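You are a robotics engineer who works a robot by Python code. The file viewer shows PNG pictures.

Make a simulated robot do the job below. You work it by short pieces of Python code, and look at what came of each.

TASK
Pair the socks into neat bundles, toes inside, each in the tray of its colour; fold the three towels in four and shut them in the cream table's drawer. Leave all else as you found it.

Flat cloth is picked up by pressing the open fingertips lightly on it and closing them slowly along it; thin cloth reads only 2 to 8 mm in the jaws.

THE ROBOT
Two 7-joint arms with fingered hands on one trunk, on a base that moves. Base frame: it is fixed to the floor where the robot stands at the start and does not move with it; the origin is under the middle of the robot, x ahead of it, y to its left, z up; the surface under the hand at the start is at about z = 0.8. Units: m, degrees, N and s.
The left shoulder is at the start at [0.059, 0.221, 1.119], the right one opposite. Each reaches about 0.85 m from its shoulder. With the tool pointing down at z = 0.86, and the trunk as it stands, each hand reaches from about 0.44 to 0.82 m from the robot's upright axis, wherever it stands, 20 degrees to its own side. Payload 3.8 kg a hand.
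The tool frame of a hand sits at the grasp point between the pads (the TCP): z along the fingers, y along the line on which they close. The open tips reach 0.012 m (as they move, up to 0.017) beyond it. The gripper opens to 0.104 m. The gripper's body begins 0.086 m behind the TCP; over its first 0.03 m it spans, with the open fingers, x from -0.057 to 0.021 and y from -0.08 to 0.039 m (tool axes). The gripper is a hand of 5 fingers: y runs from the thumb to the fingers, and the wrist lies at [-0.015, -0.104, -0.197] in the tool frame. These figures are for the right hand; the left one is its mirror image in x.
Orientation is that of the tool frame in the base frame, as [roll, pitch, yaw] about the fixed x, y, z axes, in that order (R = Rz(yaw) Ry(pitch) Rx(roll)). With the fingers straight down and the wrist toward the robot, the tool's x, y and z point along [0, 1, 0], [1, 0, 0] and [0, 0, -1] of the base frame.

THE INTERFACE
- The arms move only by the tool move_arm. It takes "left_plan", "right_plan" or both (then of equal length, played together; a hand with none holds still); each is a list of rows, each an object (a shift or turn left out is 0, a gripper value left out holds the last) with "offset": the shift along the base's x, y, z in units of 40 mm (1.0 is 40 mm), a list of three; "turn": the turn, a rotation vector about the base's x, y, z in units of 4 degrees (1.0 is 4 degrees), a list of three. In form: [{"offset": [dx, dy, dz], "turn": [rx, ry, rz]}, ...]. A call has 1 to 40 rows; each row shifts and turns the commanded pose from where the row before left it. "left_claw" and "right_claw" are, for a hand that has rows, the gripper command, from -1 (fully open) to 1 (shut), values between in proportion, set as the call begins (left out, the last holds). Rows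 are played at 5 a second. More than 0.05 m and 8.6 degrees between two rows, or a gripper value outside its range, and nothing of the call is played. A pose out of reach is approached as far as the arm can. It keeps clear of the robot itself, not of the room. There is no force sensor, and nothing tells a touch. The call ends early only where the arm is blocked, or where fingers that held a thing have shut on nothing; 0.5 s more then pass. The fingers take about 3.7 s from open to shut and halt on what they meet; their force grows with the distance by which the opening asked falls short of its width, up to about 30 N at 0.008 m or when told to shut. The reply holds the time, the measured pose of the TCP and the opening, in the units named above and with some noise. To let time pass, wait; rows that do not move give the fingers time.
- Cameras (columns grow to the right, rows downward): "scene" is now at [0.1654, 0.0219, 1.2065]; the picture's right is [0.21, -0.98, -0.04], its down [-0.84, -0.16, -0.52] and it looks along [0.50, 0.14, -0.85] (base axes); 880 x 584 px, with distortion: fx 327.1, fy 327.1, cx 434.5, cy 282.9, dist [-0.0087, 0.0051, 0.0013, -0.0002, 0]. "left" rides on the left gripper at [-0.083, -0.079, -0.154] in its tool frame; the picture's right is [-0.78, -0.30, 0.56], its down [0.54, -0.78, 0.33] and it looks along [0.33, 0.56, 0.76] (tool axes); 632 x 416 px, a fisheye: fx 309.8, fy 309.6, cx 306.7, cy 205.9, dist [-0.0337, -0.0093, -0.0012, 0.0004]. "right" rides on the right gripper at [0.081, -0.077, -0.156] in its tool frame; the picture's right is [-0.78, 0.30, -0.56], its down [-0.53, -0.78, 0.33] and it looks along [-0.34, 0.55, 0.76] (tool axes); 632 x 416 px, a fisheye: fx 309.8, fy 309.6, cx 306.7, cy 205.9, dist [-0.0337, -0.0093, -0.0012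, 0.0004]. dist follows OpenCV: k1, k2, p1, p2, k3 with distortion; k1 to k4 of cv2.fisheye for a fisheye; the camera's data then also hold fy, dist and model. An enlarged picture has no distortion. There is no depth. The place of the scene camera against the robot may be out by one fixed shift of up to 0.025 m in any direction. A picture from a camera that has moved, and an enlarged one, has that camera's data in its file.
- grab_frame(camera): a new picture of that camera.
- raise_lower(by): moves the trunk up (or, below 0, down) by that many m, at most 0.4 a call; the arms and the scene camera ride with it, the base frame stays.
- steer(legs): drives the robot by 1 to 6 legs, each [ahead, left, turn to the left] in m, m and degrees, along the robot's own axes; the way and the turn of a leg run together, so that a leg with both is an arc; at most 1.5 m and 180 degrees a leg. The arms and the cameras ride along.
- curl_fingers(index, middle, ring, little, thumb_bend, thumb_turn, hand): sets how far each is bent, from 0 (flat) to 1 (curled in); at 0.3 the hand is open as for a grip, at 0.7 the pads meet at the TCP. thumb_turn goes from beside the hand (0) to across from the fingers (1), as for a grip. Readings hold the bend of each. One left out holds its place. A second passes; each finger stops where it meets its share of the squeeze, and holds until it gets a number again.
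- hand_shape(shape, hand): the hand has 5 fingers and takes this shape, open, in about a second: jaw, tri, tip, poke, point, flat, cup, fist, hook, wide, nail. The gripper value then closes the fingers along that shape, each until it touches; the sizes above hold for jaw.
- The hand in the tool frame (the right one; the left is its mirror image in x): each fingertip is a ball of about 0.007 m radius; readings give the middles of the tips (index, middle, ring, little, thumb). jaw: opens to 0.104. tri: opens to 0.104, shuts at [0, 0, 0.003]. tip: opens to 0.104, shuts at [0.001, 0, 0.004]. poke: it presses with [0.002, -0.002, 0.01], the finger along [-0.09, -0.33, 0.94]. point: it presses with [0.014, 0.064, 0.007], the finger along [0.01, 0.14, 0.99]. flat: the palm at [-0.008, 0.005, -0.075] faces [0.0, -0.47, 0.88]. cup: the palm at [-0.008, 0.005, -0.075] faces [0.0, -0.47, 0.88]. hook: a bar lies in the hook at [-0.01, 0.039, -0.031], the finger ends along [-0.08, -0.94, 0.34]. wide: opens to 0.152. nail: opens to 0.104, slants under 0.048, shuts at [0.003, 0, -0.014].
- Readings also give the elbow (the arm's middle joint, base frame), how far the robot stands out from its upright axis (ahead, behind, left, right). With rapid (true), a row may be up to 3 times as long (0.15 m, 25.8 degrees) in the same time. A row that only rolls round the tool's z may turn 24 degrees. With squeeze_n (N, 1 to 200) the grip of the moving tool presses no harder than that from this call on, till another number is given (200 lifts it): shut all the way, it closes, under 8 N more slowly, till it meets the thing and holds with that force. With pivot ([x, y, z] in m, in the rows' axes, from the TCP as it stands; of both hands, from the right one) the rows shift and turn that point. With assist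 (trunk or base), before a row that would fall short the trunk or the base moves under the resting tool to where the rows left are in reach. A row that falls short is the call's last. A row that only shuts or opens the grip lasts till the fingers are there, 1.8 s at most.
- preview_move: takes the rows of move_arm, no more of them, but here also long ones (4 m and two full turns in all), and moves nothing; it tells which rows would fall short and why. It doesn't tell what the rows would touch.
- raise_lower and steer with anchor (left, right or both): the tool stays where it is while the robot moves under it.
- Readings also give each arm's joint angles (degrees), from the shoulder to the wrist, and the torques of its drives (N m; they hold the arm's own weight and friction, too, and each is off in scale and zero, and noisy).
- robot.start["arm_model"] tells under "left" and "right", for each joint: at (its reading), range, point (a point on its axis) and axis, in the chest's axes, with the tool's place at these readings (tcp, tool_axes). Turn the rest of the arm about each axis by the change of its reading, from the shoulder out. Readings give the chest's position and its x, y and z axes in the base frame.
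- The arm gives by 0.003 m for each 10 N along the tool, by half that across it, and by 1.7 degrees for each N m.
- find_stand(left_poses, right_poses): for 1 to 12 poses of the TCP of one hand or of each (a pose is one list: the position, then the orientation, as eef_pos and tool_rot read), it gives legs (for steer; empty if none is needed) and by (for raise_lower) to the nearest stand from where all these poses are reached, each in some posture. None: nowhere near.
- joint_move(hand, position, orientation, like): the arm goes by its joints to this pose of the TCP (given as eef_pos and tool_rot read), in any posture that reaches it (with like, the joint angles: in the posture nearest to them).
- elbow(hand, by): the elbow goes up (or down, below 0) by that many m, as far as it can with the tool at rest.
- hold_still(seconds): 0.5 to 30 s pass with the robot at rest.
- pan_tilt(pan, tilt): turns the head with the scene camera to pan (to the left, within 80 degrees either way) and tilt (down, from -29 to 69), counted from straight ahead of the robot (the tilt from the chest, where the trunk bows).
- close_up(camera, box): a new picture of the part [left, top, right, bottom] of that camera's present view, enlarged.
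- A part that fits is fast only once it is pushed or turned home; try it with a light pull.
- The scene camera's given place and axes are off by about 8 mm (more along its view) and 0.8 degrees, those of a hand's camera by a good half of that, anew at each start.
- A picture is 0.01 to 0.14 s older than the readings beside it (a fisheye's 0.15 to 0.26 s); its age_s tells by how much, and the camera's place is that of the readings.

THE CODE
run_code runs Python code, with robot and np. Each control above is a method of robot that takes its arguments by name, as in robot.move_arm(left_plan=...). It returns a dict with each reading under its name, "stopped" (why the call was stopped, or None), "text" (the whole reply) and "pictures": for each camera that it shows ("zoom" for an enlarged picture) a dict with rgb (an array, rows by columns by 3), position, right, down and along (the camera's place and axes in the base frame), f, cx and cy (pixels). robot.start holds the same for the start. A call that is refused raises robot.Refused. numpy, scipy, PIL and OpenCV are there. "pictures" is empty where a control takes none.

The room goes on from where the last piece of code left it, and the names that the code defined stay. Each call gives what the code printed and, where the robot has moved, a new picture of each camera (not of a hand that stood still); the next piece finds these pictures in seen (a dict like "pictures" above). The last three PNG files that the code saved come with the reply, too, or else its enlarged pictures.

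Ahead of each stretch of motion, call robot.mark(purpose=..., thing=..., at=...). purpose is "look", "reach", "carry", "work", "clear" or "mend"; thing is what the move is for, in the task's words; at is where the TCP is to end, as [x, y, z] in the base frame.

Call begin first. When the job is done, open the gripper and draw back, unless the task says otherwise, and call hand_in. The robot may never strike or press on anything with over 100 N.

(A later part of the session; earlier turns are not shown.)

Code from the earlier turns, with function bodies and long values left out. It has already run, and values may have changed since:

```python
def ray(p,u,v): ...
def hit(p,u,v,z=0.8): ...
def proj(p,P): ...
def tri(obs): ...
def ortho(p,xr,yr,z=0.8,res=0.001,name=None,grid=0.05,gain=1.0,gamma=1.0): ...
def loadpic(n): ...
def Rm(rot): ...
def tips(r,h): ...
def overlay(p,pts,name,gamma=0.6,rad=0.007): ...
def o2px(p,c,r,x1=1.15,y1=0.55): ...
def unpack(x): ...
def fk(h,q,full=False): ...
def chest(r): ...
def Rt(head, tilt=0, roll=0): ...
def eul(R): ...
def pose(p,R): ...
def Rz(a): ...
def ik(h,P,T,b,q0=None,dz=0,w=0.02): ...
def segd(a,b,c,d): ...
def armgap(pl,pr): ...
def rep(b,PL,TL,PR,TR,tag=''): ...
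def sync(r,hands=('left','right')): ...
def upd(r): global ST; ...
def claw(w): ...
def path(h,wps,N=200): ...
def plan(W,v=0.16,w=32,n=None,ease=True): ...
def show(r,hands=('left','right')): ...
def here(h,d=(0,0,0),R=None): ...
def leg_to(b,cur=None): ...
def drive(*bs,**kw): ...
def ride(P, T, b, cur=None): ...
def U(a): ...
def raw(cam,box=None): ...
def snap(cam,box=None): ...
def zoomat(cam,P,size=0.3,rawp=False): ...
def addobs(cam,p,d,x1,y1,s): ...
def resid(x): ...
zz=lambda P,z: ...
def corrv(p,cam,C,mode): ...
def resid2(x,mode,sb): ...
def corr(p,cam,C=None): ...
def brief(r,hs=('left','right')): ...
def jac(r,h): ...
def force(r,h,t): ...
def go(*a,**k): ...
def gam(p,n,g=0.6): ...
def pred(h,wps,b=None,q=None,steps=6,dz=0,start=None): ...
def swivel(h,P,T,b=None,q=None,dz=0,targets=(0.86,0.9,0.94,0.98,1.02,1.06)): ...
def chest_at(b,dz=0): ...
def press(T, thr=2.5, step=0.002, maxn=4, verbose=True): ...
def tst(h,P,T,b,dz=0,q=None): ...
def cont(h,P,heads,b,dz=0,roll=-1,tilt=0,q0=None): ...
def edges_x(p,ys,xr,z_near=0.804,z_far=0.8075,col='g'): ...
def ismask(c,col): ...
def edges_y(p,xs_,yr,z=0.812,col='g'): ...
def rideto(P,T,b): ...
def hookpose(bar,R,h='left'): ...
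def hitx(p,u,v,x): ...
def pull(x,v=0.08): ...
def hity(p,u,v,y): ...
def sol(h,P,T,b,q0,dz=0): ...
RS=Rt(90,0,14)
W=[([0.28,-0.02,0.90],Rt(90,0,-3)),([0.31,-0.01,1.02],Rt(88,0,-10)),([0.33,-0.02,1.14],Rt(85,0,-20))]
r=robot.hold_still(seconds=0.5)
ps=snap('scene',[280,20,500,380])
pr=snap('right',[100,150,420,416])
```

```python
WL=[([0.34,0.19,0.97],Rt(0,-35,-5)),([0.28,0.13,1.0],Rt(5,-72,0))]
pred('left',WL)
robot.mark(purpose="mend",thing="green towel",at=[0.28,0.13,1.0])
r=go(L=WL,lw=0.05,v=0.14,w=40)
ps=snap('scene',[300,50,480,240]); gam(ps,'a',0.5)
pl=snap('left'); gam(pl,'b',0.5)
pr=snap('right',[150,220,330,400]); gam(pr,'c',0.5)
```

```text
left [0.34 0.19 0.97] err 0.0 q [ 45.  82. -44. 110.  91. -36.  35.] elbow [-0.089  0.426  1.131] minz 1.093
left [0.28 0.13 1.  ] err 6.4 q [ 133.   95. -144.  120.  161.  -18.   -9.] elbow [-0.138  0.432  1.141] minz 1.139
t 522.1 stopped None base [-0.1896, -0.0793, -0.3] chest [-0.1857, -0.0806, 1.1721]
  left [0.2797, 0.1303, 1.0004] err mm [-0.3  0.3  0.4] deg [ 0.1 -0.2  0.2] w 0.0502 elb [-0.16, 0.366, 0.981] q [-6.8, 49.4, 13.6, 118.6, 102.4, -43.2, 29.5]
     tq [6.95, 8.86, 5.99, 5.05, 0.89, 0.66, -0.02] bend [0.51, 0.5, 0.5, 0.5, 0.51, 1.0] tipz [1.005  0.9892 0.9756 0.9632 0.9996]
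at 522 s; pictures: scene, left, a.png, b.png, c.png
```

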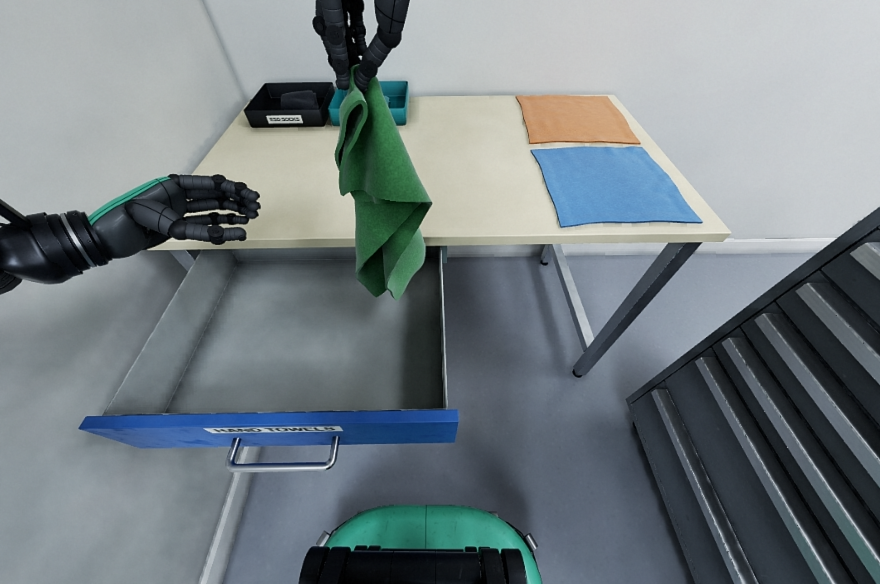

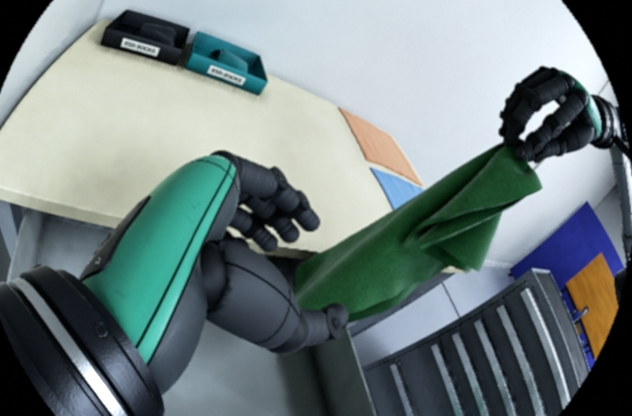

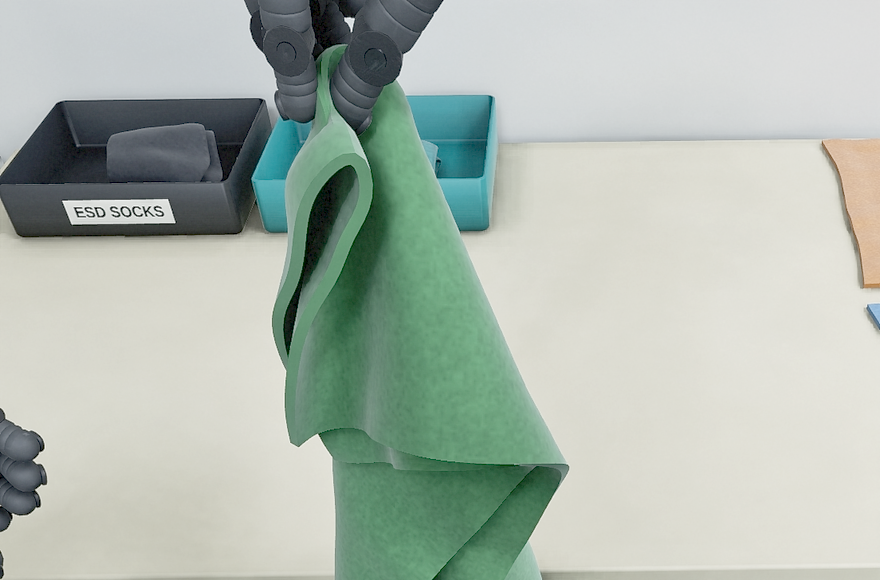

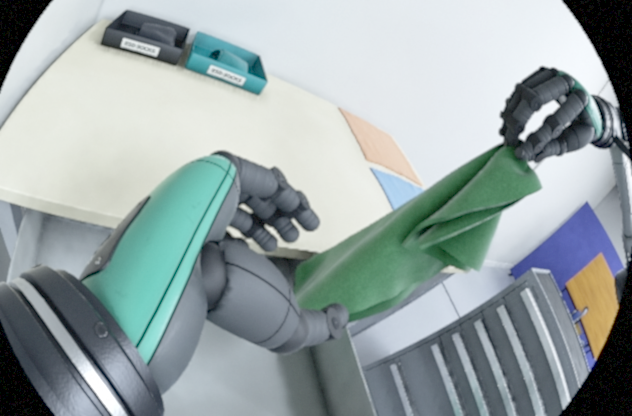

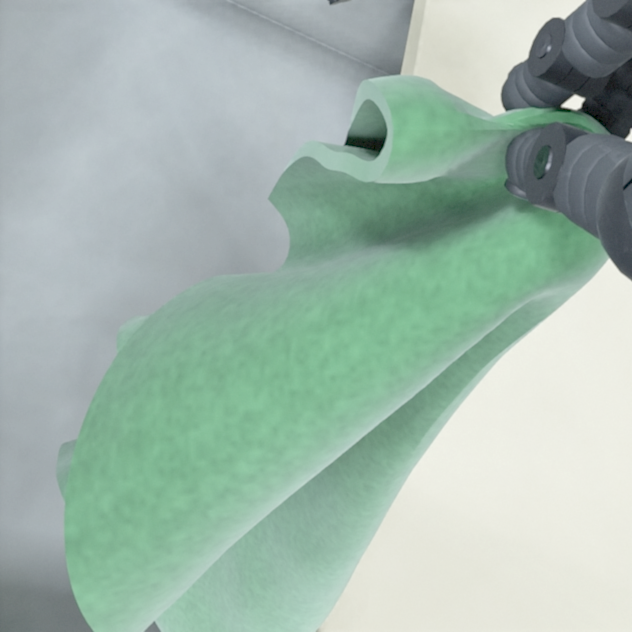

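```python
pl=snap('left',[385,130,555,300]); gam(pl,'a',0.42)
pl2=snap('left',[390,200,470,280]); gam(pl2,'b',0.42)
ps2=snap('scene',[335,170,455,310]); gam(ps2,'c',0.45)
print('corner',tri([(ps,296,445),(pr,269,200)]))
print('loop',tri([(ps,352,156),(pr,385,105)]))
```

```text
corner (array([0.3109, 0.0132, 1.0094]), [0.00019476846477779446, 0.00019476846477779918])
loop (array([ 0.2912, -0.0336,  1.1338]), [0.002601322202346392, 0.0026013222023462033])
at 522 s; pictures: a.png, b.png, c.png
```

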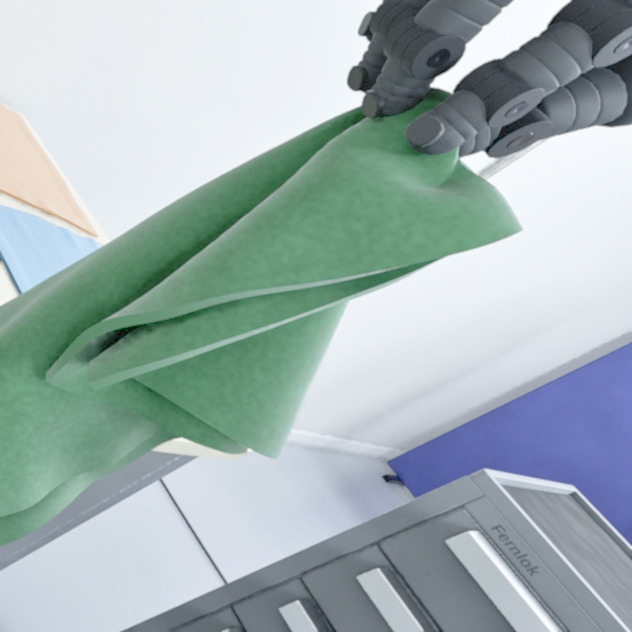

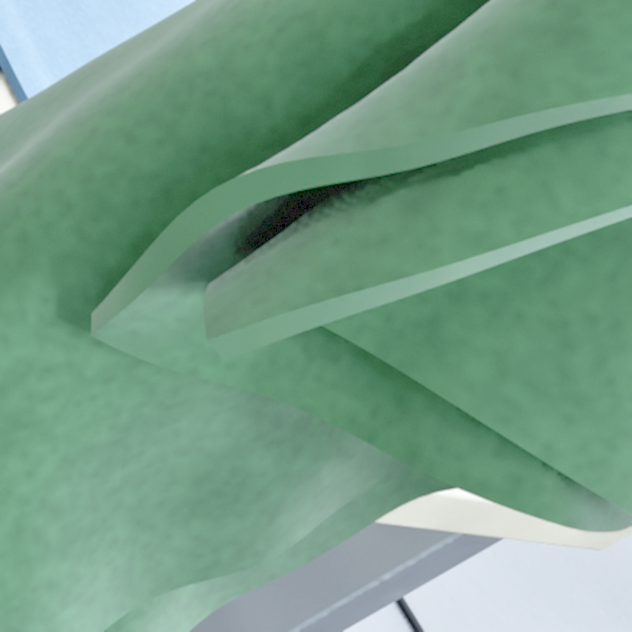

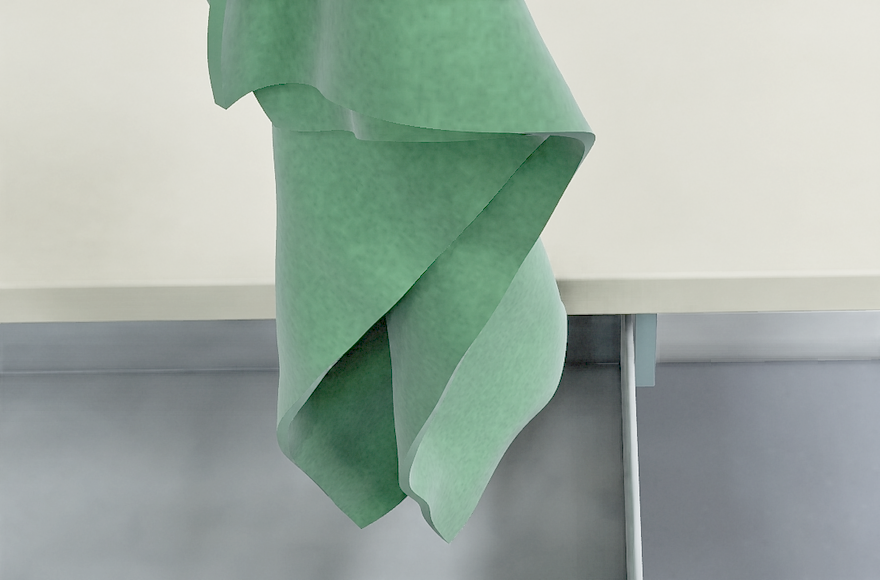

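```python
C1=tri([(ps,296,445),(pr,269,200),(pl2,225,355)]); print(C1)
for y in (0.0,0.01,0.02): print(y,hity(pl2,95,322,y),hity(pl2,245,185,y),hity(pl2,632,105,y),hity(pl2,632,212,y))
print('hem bulge',tri([(ps,277,320),(pl2,560,125)]),tri([(ps,277,320),(pl,300,285)]))
print('flute left',hitx(ps,335,480,0.33),hitx(ps,335,480,0.35))
```

```text
(array([0.307 , 0.011 , 1.0125]), [0.0006901538333351015, 0.002985807857081561, 0.002814018891592601])
0.0 [ 0.3246 -0.      0.9911] [0.3283 0.     1.022 ] [ 0.3064 -0.      1.0692] [0.2953 0.     1.0619]
0.01 [0.3195 0.01   0.9964] [0.323 0.01  1.026] [0.3021 0.01   1.0713] [0.2914 0.01   1.0643]
0.02 [0.3144 0.02   1.0017] [0.3178 0.02   1.03  ] [0.2977 0.02   1.0735] [0.2874 0.02   1.0667]
hem bulge (array([0.3076, 0.0068, 1.0649]), [0.002457397083105448, 0.002457397083105742]) (array([0.2963, 0.0023, 1.0797]), [0.004689433833637408, 0.004689433833637869])
flute left [0.33   0.0059 0.9758] [0.35   0.012  0.9599]
at 522 s; pictures: none, as the robot has not moved
```

```python
RC=Rt(3,-72,0)
robot.mark(purpose="mend",thing="green towel",at=[0.313,-0.005,1.026])
r=go(L=[([0.305,0.06,1.035],RC),([0.313,0.025,1.032],RC),([0.313,-0.005,1.026],RC)],lw=0.04,v=0.08)
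pl=snap('left',[230,140,440,350]); gam(pl,'a',0.45)
ps=snap('scene',[280,100,440,240]); gam(ps,'b',0.5)
pr=snap('right',[150,180,330,360]); gam(pr,'c',0.5)
```

```text
t 524.8 stopped None base [-0.1896, -0.0793, -0.3] chest [-0.1856, -0.0807, 1.172]
  left [0.3126, -0.0051, 1.0256] err mm [-0.4 -0.1 -0.4] deg [0.2 0.3 0.3] w 0.0412 elb [-0.0688, 0.3489, 0.9759] q [20.6, 47.4, -17.6, 121.2, 72.4, -36.9, 60.7]
     tq [9.09, 5.43, 6.01, 5.3, 0.29, 1.03, 0.08] bend [0.55, 0.54, 0.55, 0.54, 0.54, 1.0] tipz [1.0302 1.0136 0.9996 0.9899 1.0241]
at 526 s; pictures: scene, left, a.png, b.png, c.png
```

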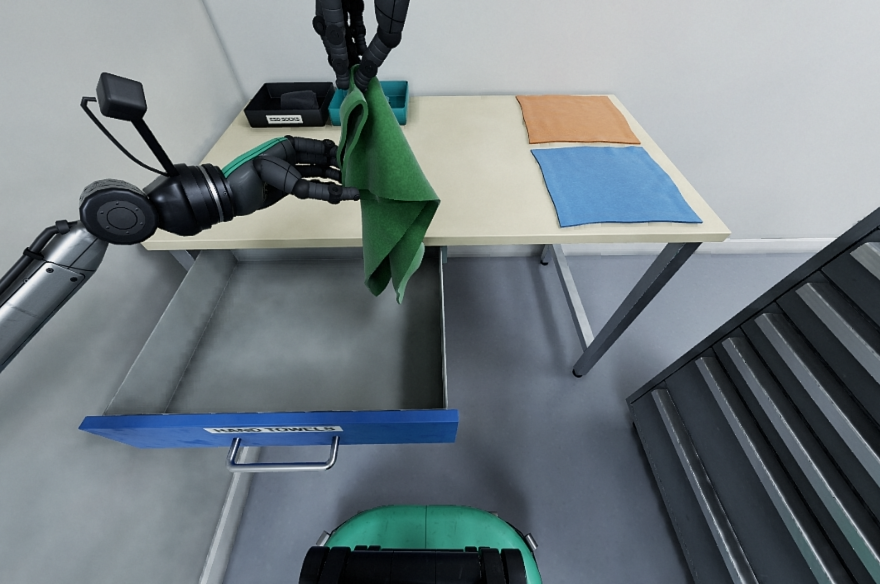

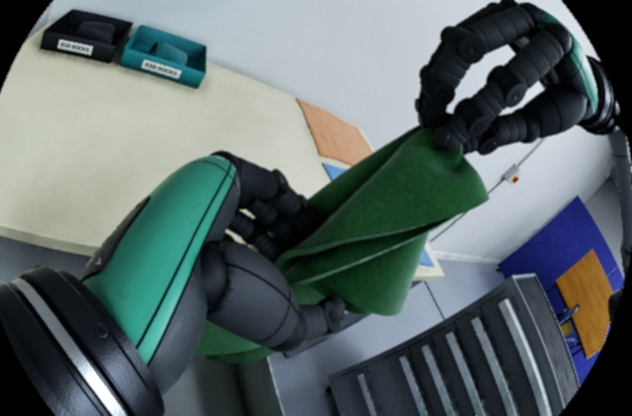

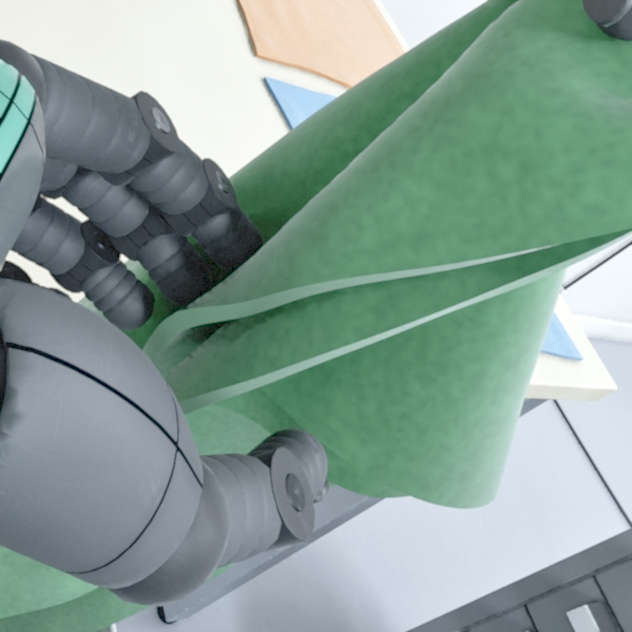

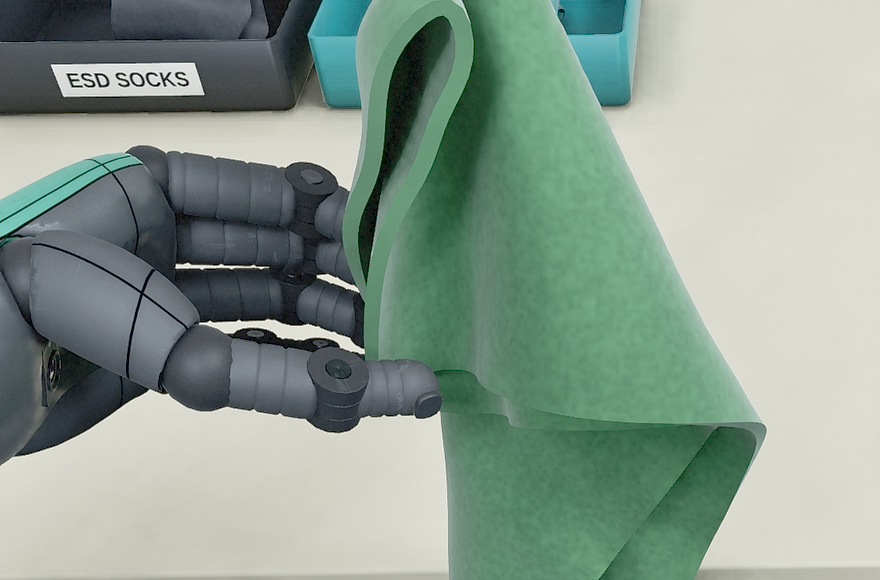

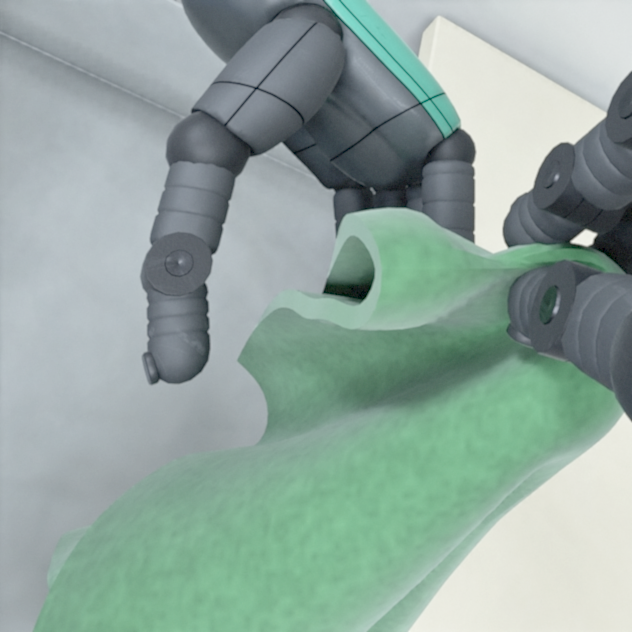

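```python
r=go(L=[([0.315,-0.013,1.027],RC)],lw=0.0,n=9,quiet=True); brief(r,['left'])
pl=snap('left',[230,140,440,350]); gam(pl,'a',0.45)
WL=[([0.305,0.035,1.045],Rt(3,-62,-4)),([0.31,0.085,1.09],Rt(0,-45,-10)),([0.32,0.11,1.135],Rt(0,-32,-15))]
WR=[([0.328,-0.02,1.138],Rt(55,12,-20)),([0.325,-0.018,1.13],Rt(25,32,-18)),([0.32,-0.012,1.115],Rt(0,52,-15))]
for a,b_ in zip(WL,WR): print(np.linalg.norm(np.array(a[0])-b_[0]))
pred('left',WL); pred('right',WR)
go(L=WL,R=WR,dry=True)
```

```text
l cmdz 1.0270 z 1.0268 rot [0.2 0.3 0.3] w 0.0 tq [10.02, 4.82, 5.55, 5.16, 0.31, 0.86, 0.09] tipz [0.0053, 0.0065, 0.0002, -0.0128, 0.0042]
0.11046718969902329
0.1115078472574912
0.12362847568420474
left [0.305 0.035 1.045] err 0.0 q [ 20.  56. -12. 127.  68. -43.  66.] elbow [-0.078  0.377  1.008] minz 0.978
left [0.31  0.085 1.09 ] err 0.0 q [ 32.  64. -10. 127.  70. -57.  64.] elbow [-0.062  0.4    1.059] minz 1.017
left [0.32  0.11  1.135] err 0.0 q [ 48.  63. -17. 126.  65. -70.  62.] elbow [-0.031  0.397  1.083] minz 1.064
right [ 0.328 -0.02   1.138] err 0.0 q [119.  37. -98.  99. 111. -35.  11.] elbow [ 0.087 -0.454  1.258] minz 1.216
right [ 0.325 -0.018  1.13 ] err 0.0 q [ 126.   39. -108.  112.   71.  -31.   85.] elbow [ 0.07  -0.464  1.281] minz 1.265
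right [ 0.32  -0.012  1.115] err 0.0 q [111.  40. -98. 122.  35. -51. 136.] elbow [ 0.088 -0.469  1.225] minz 1.225
18 rows; every row is in reach
left fingertips at the last pose, as now bent (base frame): [[0.325, 0.102, 1.135], [0.325, 0.117, 1.124], [0.319, 0.133, 1.12], [0.318, 0.153, 1.123], [0.309, 0.106, 1.128]]
right fingertips at the last pose, as now bent (base frame): [[0.327, -0.004, 1.118], [0.326, -0.017, 1.104], [0.321, -0.029, 1.093], [0.32, -0.047, 1.089], [0.313, -0.007, 1.112]]
at 532 s; pictures: scene, left, a.png
```

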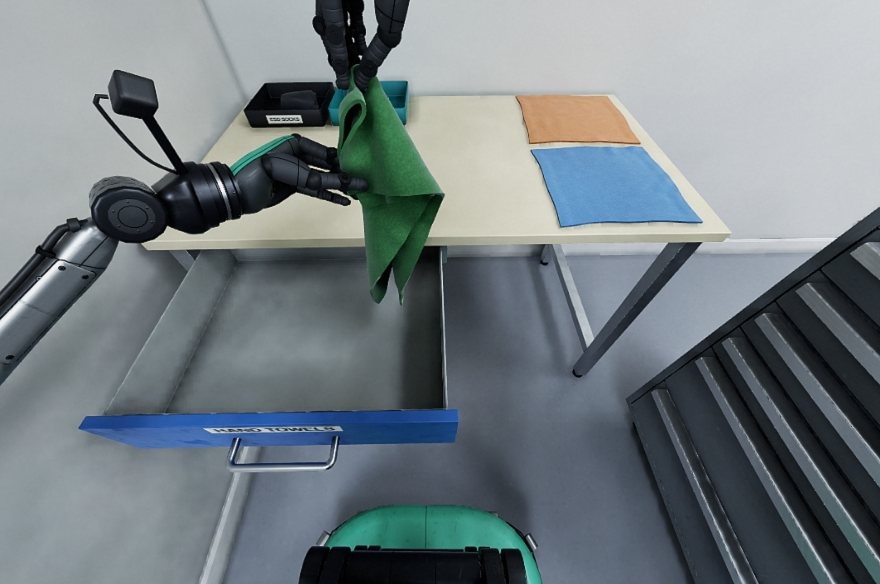

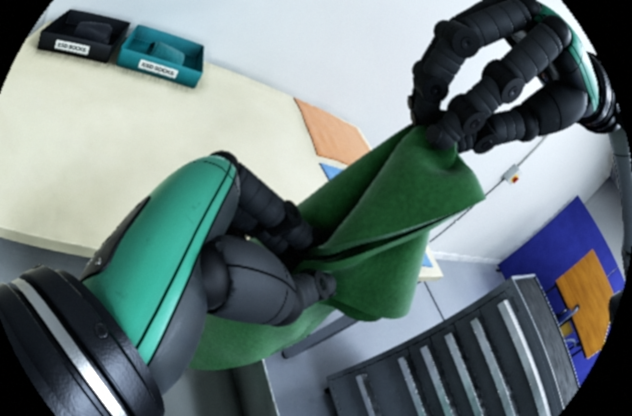

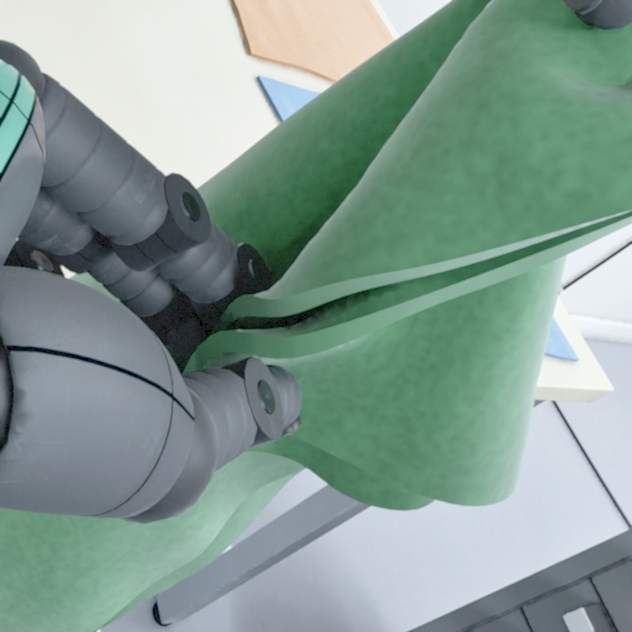

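```python
WL[-1]=([0.32,0.103,1.138],Rt(0,-32,-15))
robot.mark(purpose="mend",thing="green towel",at=[0.32,0.103,1.138])
r=go(L=WL,R=WR,v=0.1,w=30)
r=robot.hold_still(seconds=0.5); upd(r)
ps=snap('scene',[220,30,460,350]); gam(ps,'a',0.5)
```

```text
t 536.2 stopped None base [-0.1896, -0.0793, -0.3] chest [-0.1856, -0.0804, 1.172]
  left [0.3198, 0.1019, 1.1357] err mm [-0.2 -1.1 -2.3] deg [0.2 0.1 0. ] w 0.0 elb [-0.025, 0.3941, 1.084] q [50.7, 62.5, -18.7, 126.4, 64.0, -71.1, 63.4]
     tq [11.06, 7.74, 8.27, -0.14, -1.2, 0.69, 0.05] bend [0.68, 0.69, 0.72, 0.72, 0.7, 1.0] tipz [1.1367 1.1257 1.1215 1.124  1.1295]
  right [0.321, -0.0098, 1.1167] err mm [1.  2.2 1.7] deg [ 0.2 -0.2 -0. ] w 0.0 elb [0.085, -0.4649, 1.2441] q [116.4, 39.1, -102.6, 122.2, 35.2, -48.9, 139.6]
     tq [13.82, 2.12, 5.7, -1.35, -0.68, -1.01, -0.4] bend [0.68, 0.7, 0.72, 0.72, 0.7, 1.0] tipz [1.1201 1.1038 1.0947 1.0892 1.1126]
at 537 s; pictures: scene, right, left, a.png
```

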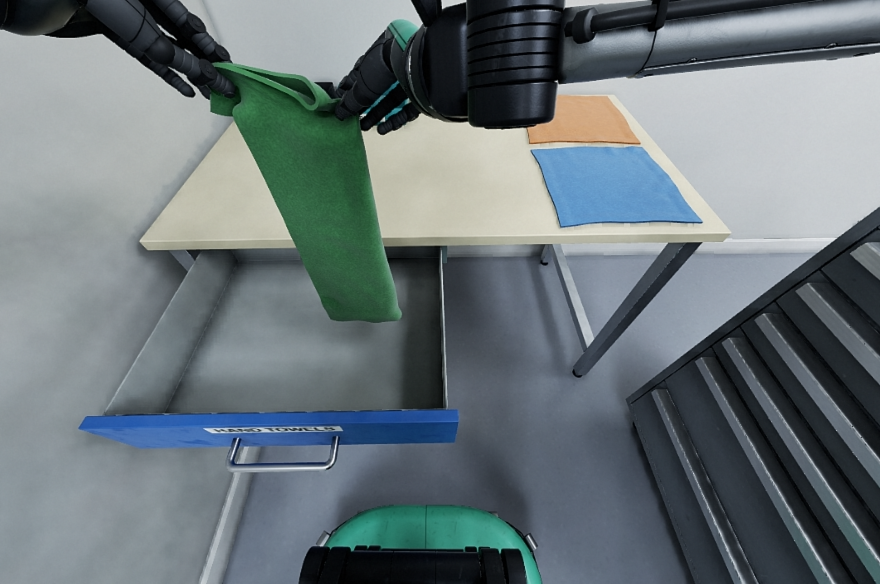

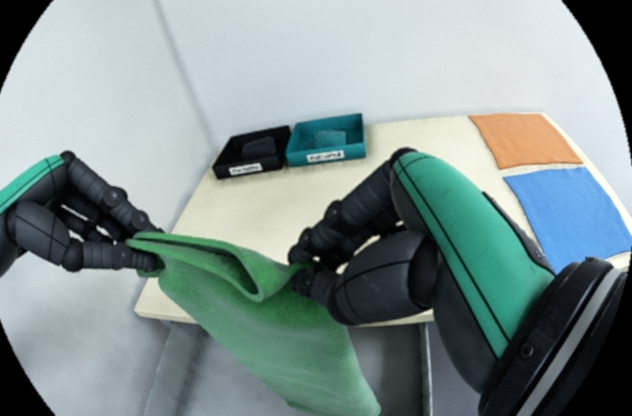

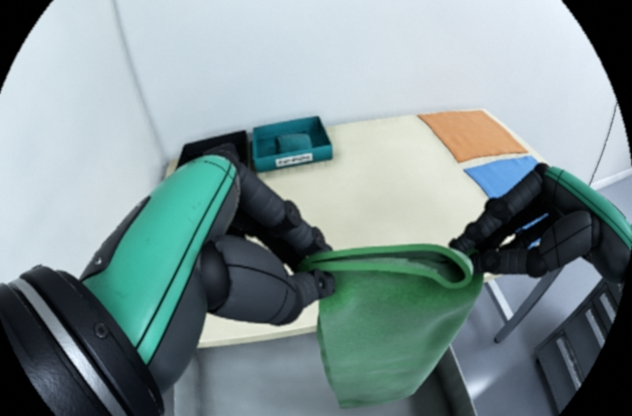

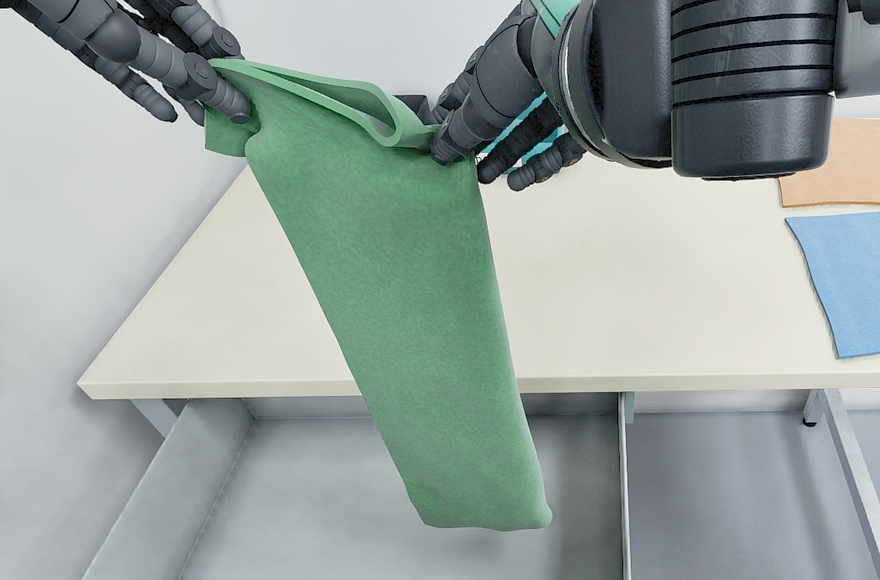

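```python
ps=snap('scene',[300,250,420,340]); gam(ps,'a',0.5)
pl=snap('left',[300,300,470,416]); gam(pl,'b',0.5)
pr=snap('right',[200,320,400,416]); gam(pr,'c',0.5)
```

```text
at 538 s; pictures: a.png, b.png, c.png
```

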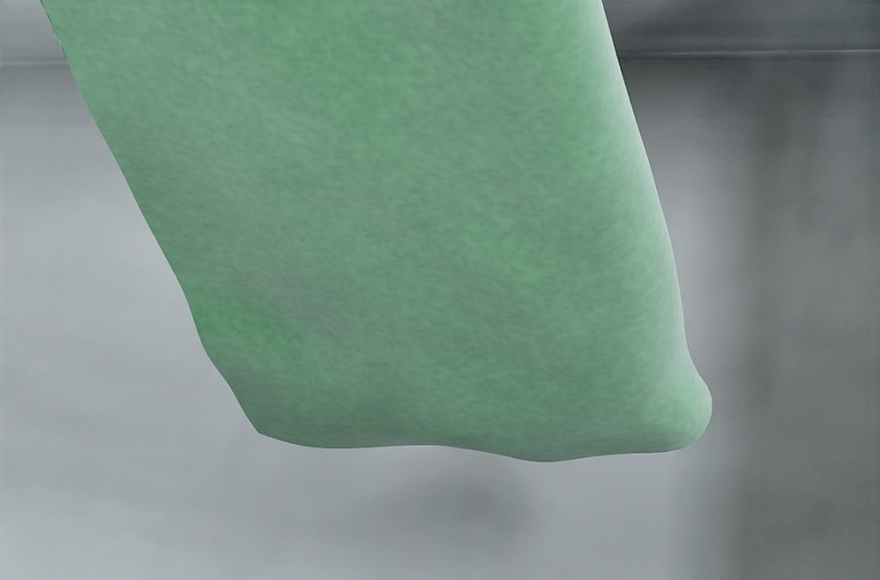

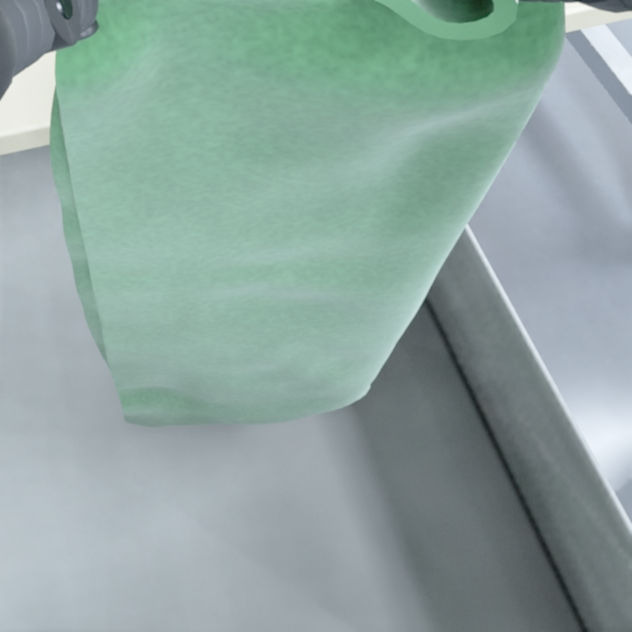

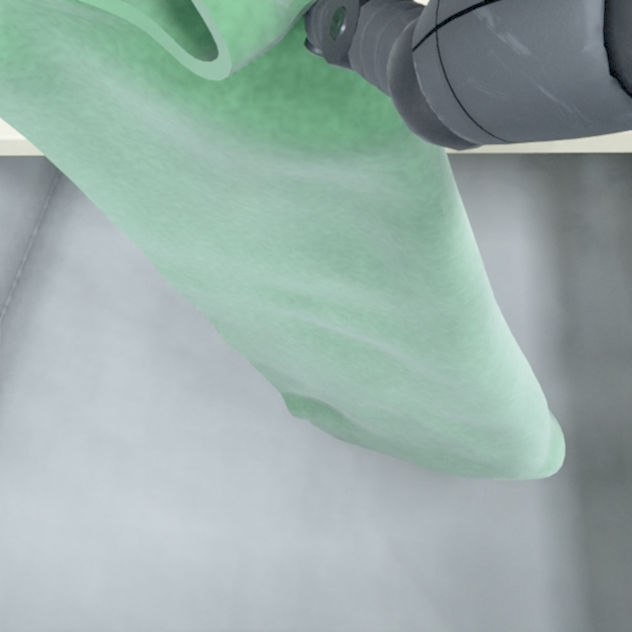

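```python
print('BL',tri([(ps,259,433),(pl,125,420),(pr,292,415)]))
print('BR',tri([(ps,705,425),(pl,368,392),(pr,560,465)]))
print('mid',tri([(ps,545,461),(pr,450,473)]))
pl3=snap('left',[280,220,500,330]); gam(pl3,'a',0.5)
pr3=snap('right',[100,200,340,330]); gam(pr3,'b',0.5)
```

```text
BL (array([0.301 , 0.1013, 0.741 ]), [0.009293636656524676, 0.0025566660191896342, 0.010702023336467102])
BR (array([ 0.2953, -0.036 ,  0.7425]), [0.005858362991979761, 0.007651065884714072, 0.0019007808557465137])
mid (array([0.2885, 0.013 , 0.7412]), [0.006945279703431932, 0.006945279703431903])
at 538 s; pictures: a.png, b.png
```

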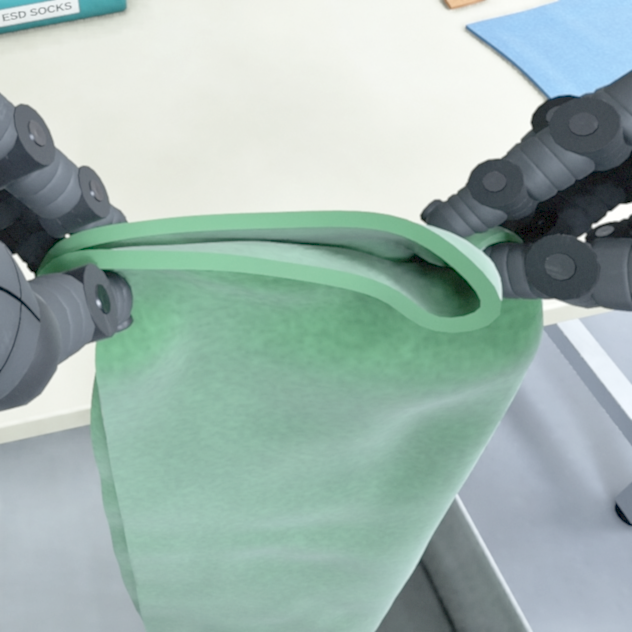

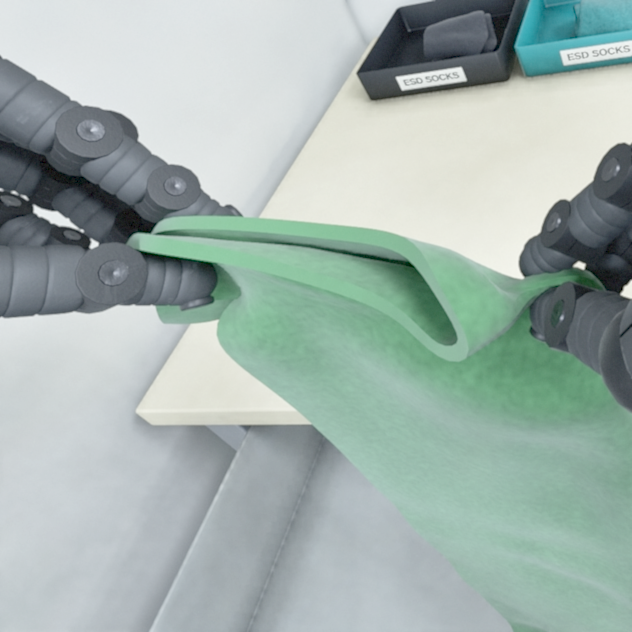

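```python
pts=[(0.26,1.09,-4),(0.19,1.055,6),(0.205,1.025,6),(0.30,0.93,0),(0.395,0.835,-8)]
ys=[0.06,0.088,0.088,0.088,0.088]
WR=[([x,y,z],Rt(0,52,ro)) for (x,z,ro),y in zip(pts,ys)]
WL=[([x,y+0.111,z+0.021],Rt(0,-32,ro)) for (x,z,ro),y in zip(pts,ys)]
W2R=[([0.385,0.088,0.795],Rt(0,48,-10)),([0.31,0.088,0.735],Rt(0,42,-6)),([0.245,0.088,0.70],Rt(0,38,0))]
W2L=[([0.378,0.199,0.813],Rt(0,-30,-10)),([0.292,0.199,0.738],Rt(0,-26,-6)),([0.222,0.199,0.695],Rt(0,-22,0))]
pred('left',WL+W2L); pred('right',WR+W2R)
go(L=WL,R=WR,dry=True)
```

```text
left [0.26  0.171 1.111] err 0.0 q [ 19.  68.  15. 126.  85. -75.  47.] elbow [-0.095  0.415  1.076] minz 1.076
left [0.19  0.199 1.076] err 0.0 q [  5.  57.  34. 130.  91. -92.  38.] elbow [-0.125  0.394  1.021] minz 1.021
left [0.205 0.199 1.046] err 0.0 q [  3.  55.  31. 128.  87. -88.  35.] elbow [-0.13   0.389  1.012] minz 1.012
left [0.3   0.199 0.951] err 0.0 q [ 10.  51.   9. 114.  72. -70.  26.] elbow [-0.106  0.37   0.989] minz 0.989
left [0.395 0.199 0.856] err 0.0 q [ 21.  39.  -5.  92.  62. -53.  14.] elbow [-0.061  0.323  0.953] minz 0.953
left [0.378 0.199 0.813] err 0.0 q [ 14.  38.  -5.  94.  59. -47.  12.] elbow [-0.088  0.318  0.941] minz 0.941
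left [0.292 0.199 0.738] err 0.0 q [ -4.  39.  -2. 101.  57. -41.  10.] elbow [-0.158  0.325  0.94 ] minz 0.939
left [0.222 0.199 0.695] err 0.0 q [-15.  41.  -1. 106.  54. -40.  10.] elbow [-0.199  0.331  0.951] minz 0.942
right [0.26 0.06 1.09] err 0.0 q [ 115.   30. -101.  122.   41.  -48.  140.] elbow [ 0.109 -0.422  1.245] minz 1.244
right [0.19  0.088 1.055] err 0.0 q [ 112.   27. -101.  126.   42.  -46.  142.] elbow [ 0.119 -0.408  1.232] minz 1.232
right [0.205 0.088 1.025] err 0.0 q [ 108.   26. -104.  124.   36.  -44.  142.] elbow [ 0.124 -0.406  1.212] minz 1.212
right [0.3   0.088 0.93 ] err 0.0 q [  93.   21. -108.  104.   18.  -36.  144.] elbow [ 0.134 -0.384  1.142] minz 1.142
right [0.395 0.088 0.835] err 0.0 q [  77.   12. -104.   75.   -1.  -28.  149.] elbow [ 0.126 -0.333  1.064] minz 1.064
right [0.385 0.088 0.795] err 0.0 q [  74.    9. -106.   72.   -5.  -32.  149.] elbow [ 0.119 -0.32   1.045] minz 1.045
right [0.31  0.088 0.735] err 0.0 q [  70.    9. -111.   78.   -5.  -38.  147.] elbow [ 0.109 -0.323  1.026] minz 1.026
right [0.245 0.088 0.7  ] err 0.0 q [  69.    9. -115.   84.   -1.  -41.  144.] elbow [ 0.105 -0.324  1.019] minz 1.019
18 rows; every row is in reach
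left fingertips at the last pose, as now bent (base frame): [[0.4, 0.191, 0.855], [0.401, 0.205, 0.844], [0.395, 0.222, 0.841], [0.395, 0.243, 0.843], [0.384, 0.196, 0.85]]
right fingertips at the last pose, as now bent (base frame): [[0.402, 0.096, 0.838], [0.402, 0.084, 0.822], [0.396, 0.072, 0.813], [0.397, 0.053, 0.808], [0.389, 0.091, 0.831]]
at 538 s; pictures: scene
```

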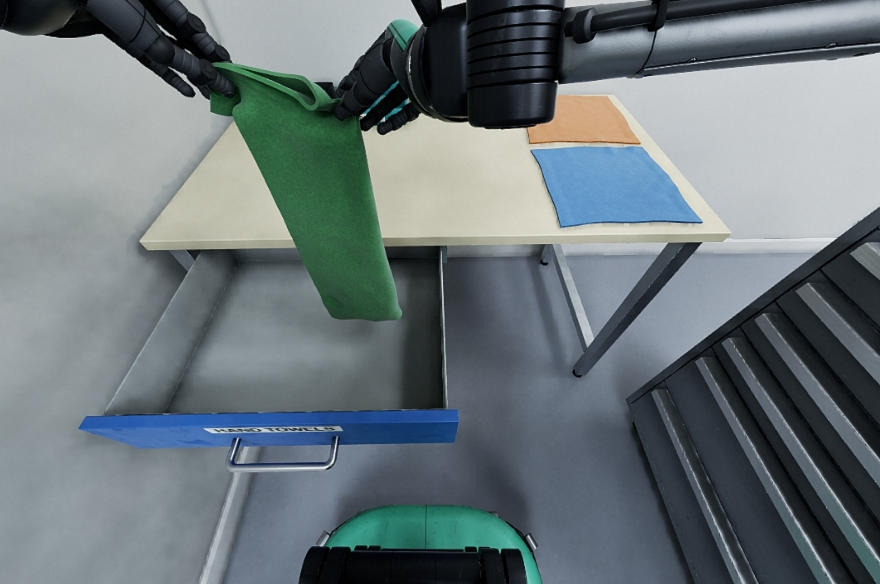

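```python
robot.mark(purpose="carry",thing="green towel",at=[0.395,0.088,0.835])
r=go(L=WL,R=WR,v=0.09)
ps=snap('scene',[200,220,440,430]); gam(ps,'a',0.5)
ortho(ps,(0.12,0.46),(0.0,0.28),z=0.662,res=0.0005,name='b.png',gamma=0.5,grid=0.02);
```

```text
t 544.1 stopped None base [-0.1896, -0.0793, -0.3] chest [-0.1857, -0.0805, 1.172]
  left [0.3939, 0.1984, 0.8549] err mm [-1.1 -0.6 -1.1] deg [0.4 0.1 0. ] w 0.0 elb [-0.0631, 0.3339, 0.9642] q [21.2, 42.6, -8.7, 92.8, 63.9, -50.7, 16.5]
     tq [12.12, 9.13, 6.85, 5.55, 0.16, 1.06, 0.1] bend [0.68, 0.69, 0.72, 0.72, 0.7, 1.0] tipz [0.8553 0.8443 0.841  0.8434 0.8497]
  right [0.3955, 0.0889, 0.8356] err mm [0.5 0.9 0.6] deg [0.3 0.  0.2] w 0.0 elb [0.1211, -0.336, 1.053] q [74.8, 12.1, -100.4, 74.6, 0.4, -27.3, 144.4]
     tq [16.34, 0.16, 6.7, 2.29, -0.71, -0.55, -0.27] bend [0.68, 0.7, 0.72, 0.72, 0.7, 1.0] tipz [0.8386 0.8222 0.8135 0.8081 0.8321]
at 544 s; pictures: scene, right, left, a.png, b.png
```

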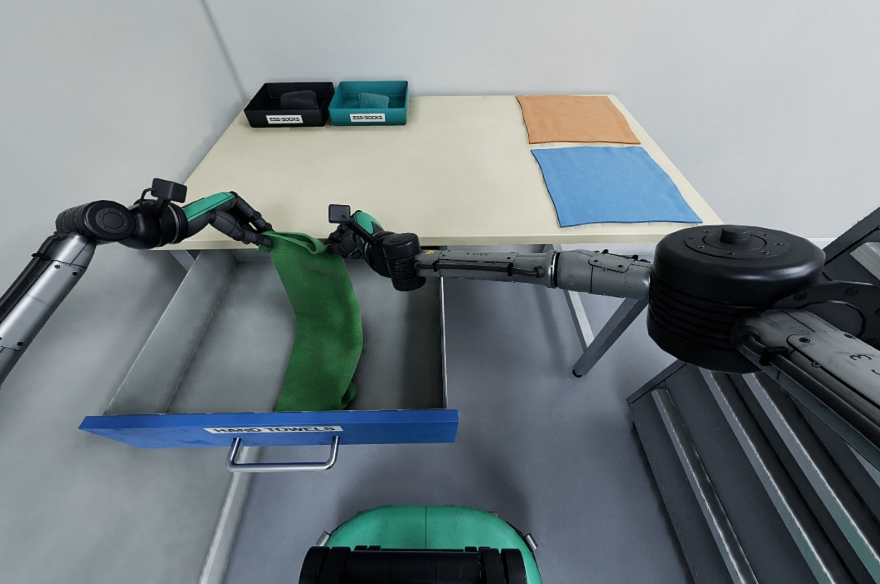

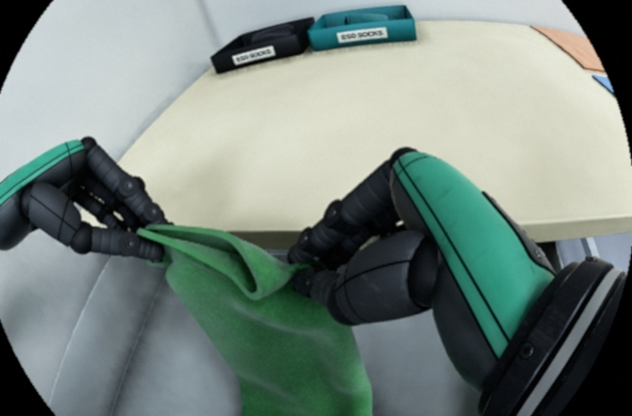

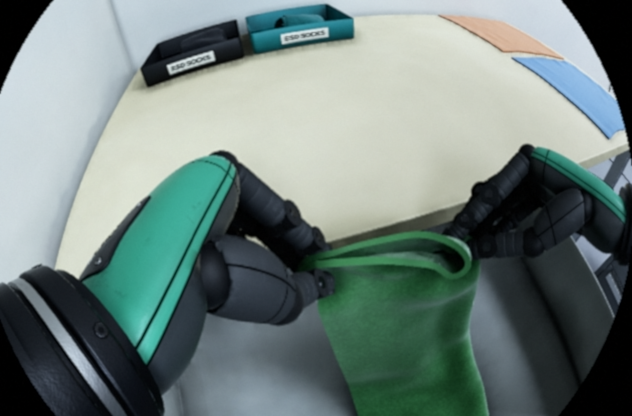

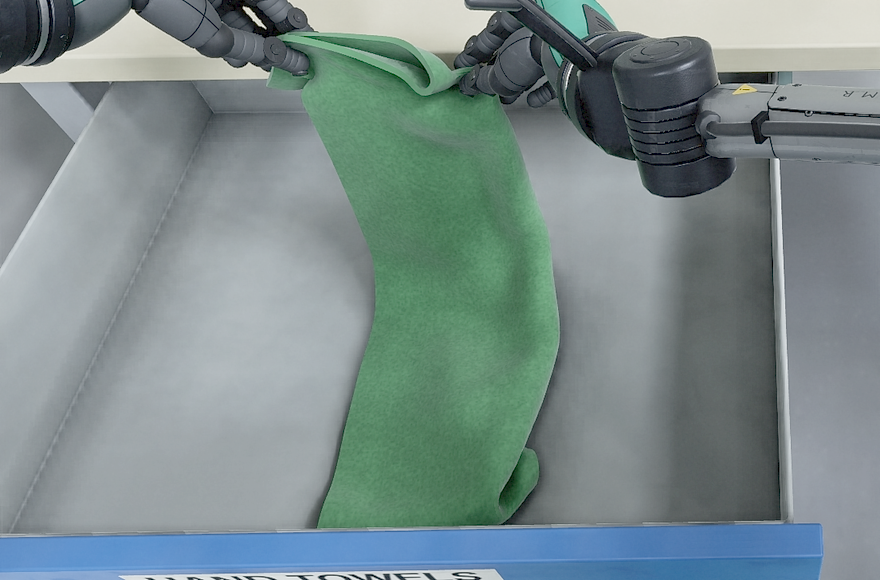

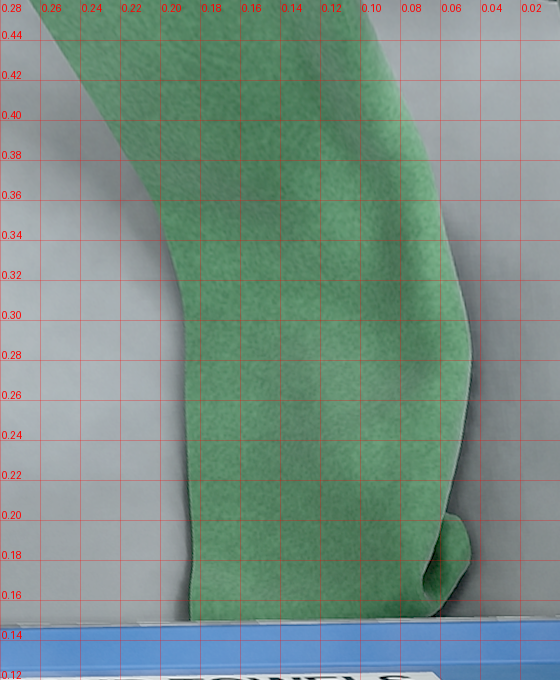

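```python
pl=snap('left',[150,330,632,416]); gam(pl,'a',0.5); print(pl['f'],np.round(pl['along'],2))
pr=snap('right',[0,330,480,416]); gam(pr,'b',0.5); print(pr['f'],np.round(pr['along'],2))
ps=snap('scene',[320,360,390,420]); gam(ps,'c',0.5)
```

```text
221.1 [ 0.65 -0.07 -0.76]
213.2 [ 0.65  0.34 -0.68]
at 544 s; pictures: a.png, b.png, c.png
```

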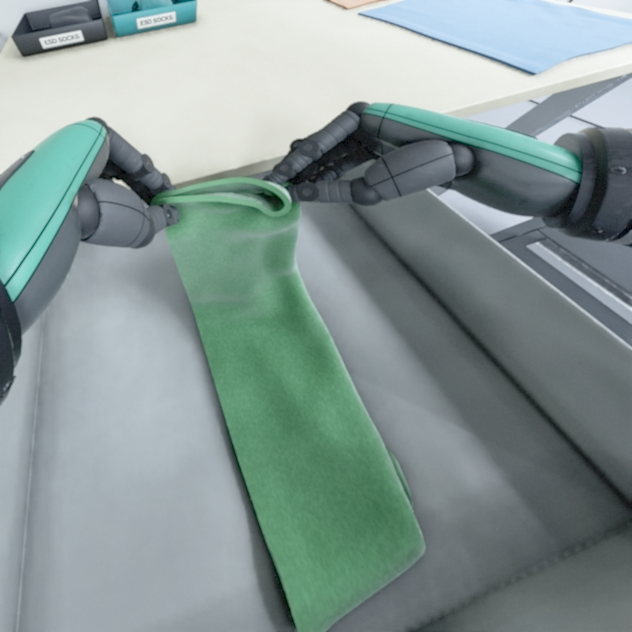

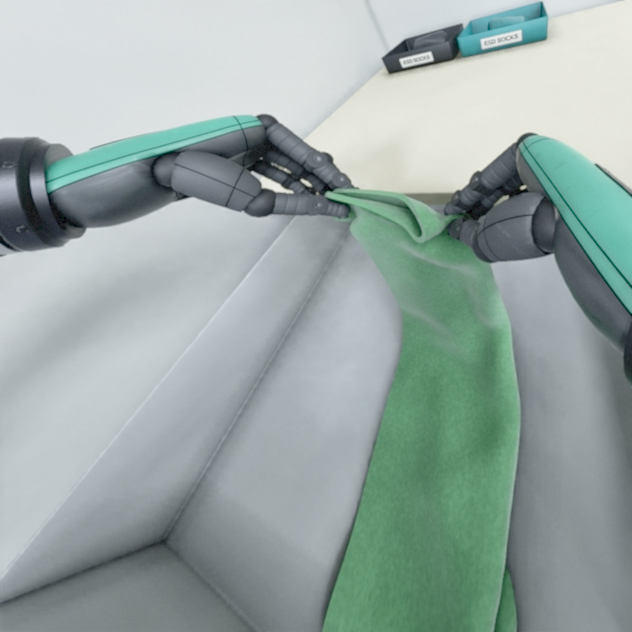

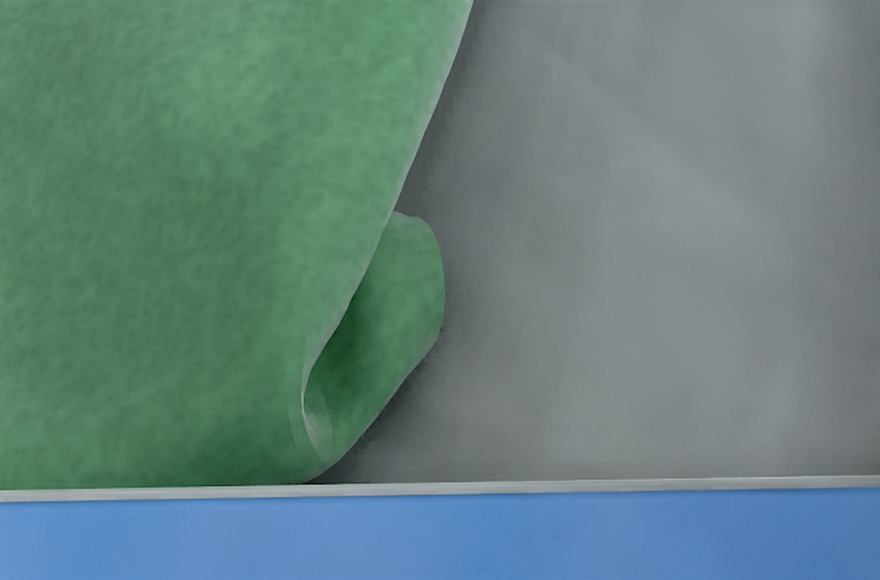

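```python
for uv in [(300,630),(340,612),(380,580),(425,548),(395,455),(215,370),(190,300),(298,272)]:
    print(uv,np.round(hit(pl,*uv,0.665),3))
print('front wall foot',np.round(hit(pl,450,598,0.655),3),np.round(hit(pl,630,521,0.655),3))
for box in ([200,380,632,416],[300,350,560,416]):
    p=snap('left',box); print(p['f'],np.round(p['along'],2))
p=snap('left',[170,400,560,416]); gam(p,'a',0.5); print(p['f'],np.round(p['along'],2))
p2=snap('left',[330,396,500,416]); gam(p2,'b',0.5); print(p2['f'],np.round(p2['along'],2))
p3=snap('right',[60,400,460,416]); gam(p3,'c',0.5); print(p3['f'],np.round(p3['along'],2))
```

```text
(300, 630) [0.136 0.174 0.665]
(340, 612) [0.137 0.141 0.665]
(380, 580) [0.142 0.104 0.665]
(425, 548) [0.147 0.059 0.665]
(395, 455) [0.19  0.042 0.665]
(215, 370) [0.278 0.182 0.665]
(190, 300) [0.349 0.189 0.665]
(298, 272) [0.347 0.033 0.665]
front wall foot [0.123 0.056 0.655] [ 0.124 -0.111  0.655]
243.8 [ 0.65 -0.07 -0.76]
291.1 [ 0.65 -0.07 -0.76]
230.3 [ 0.65 -0.07 -0.76]
719.9 [ 0.65 -0.07 -0.76]
284.1 [ 0.65  0.34 -0.68]
at 544 s; pictures: a.png, b.png, c.png
```

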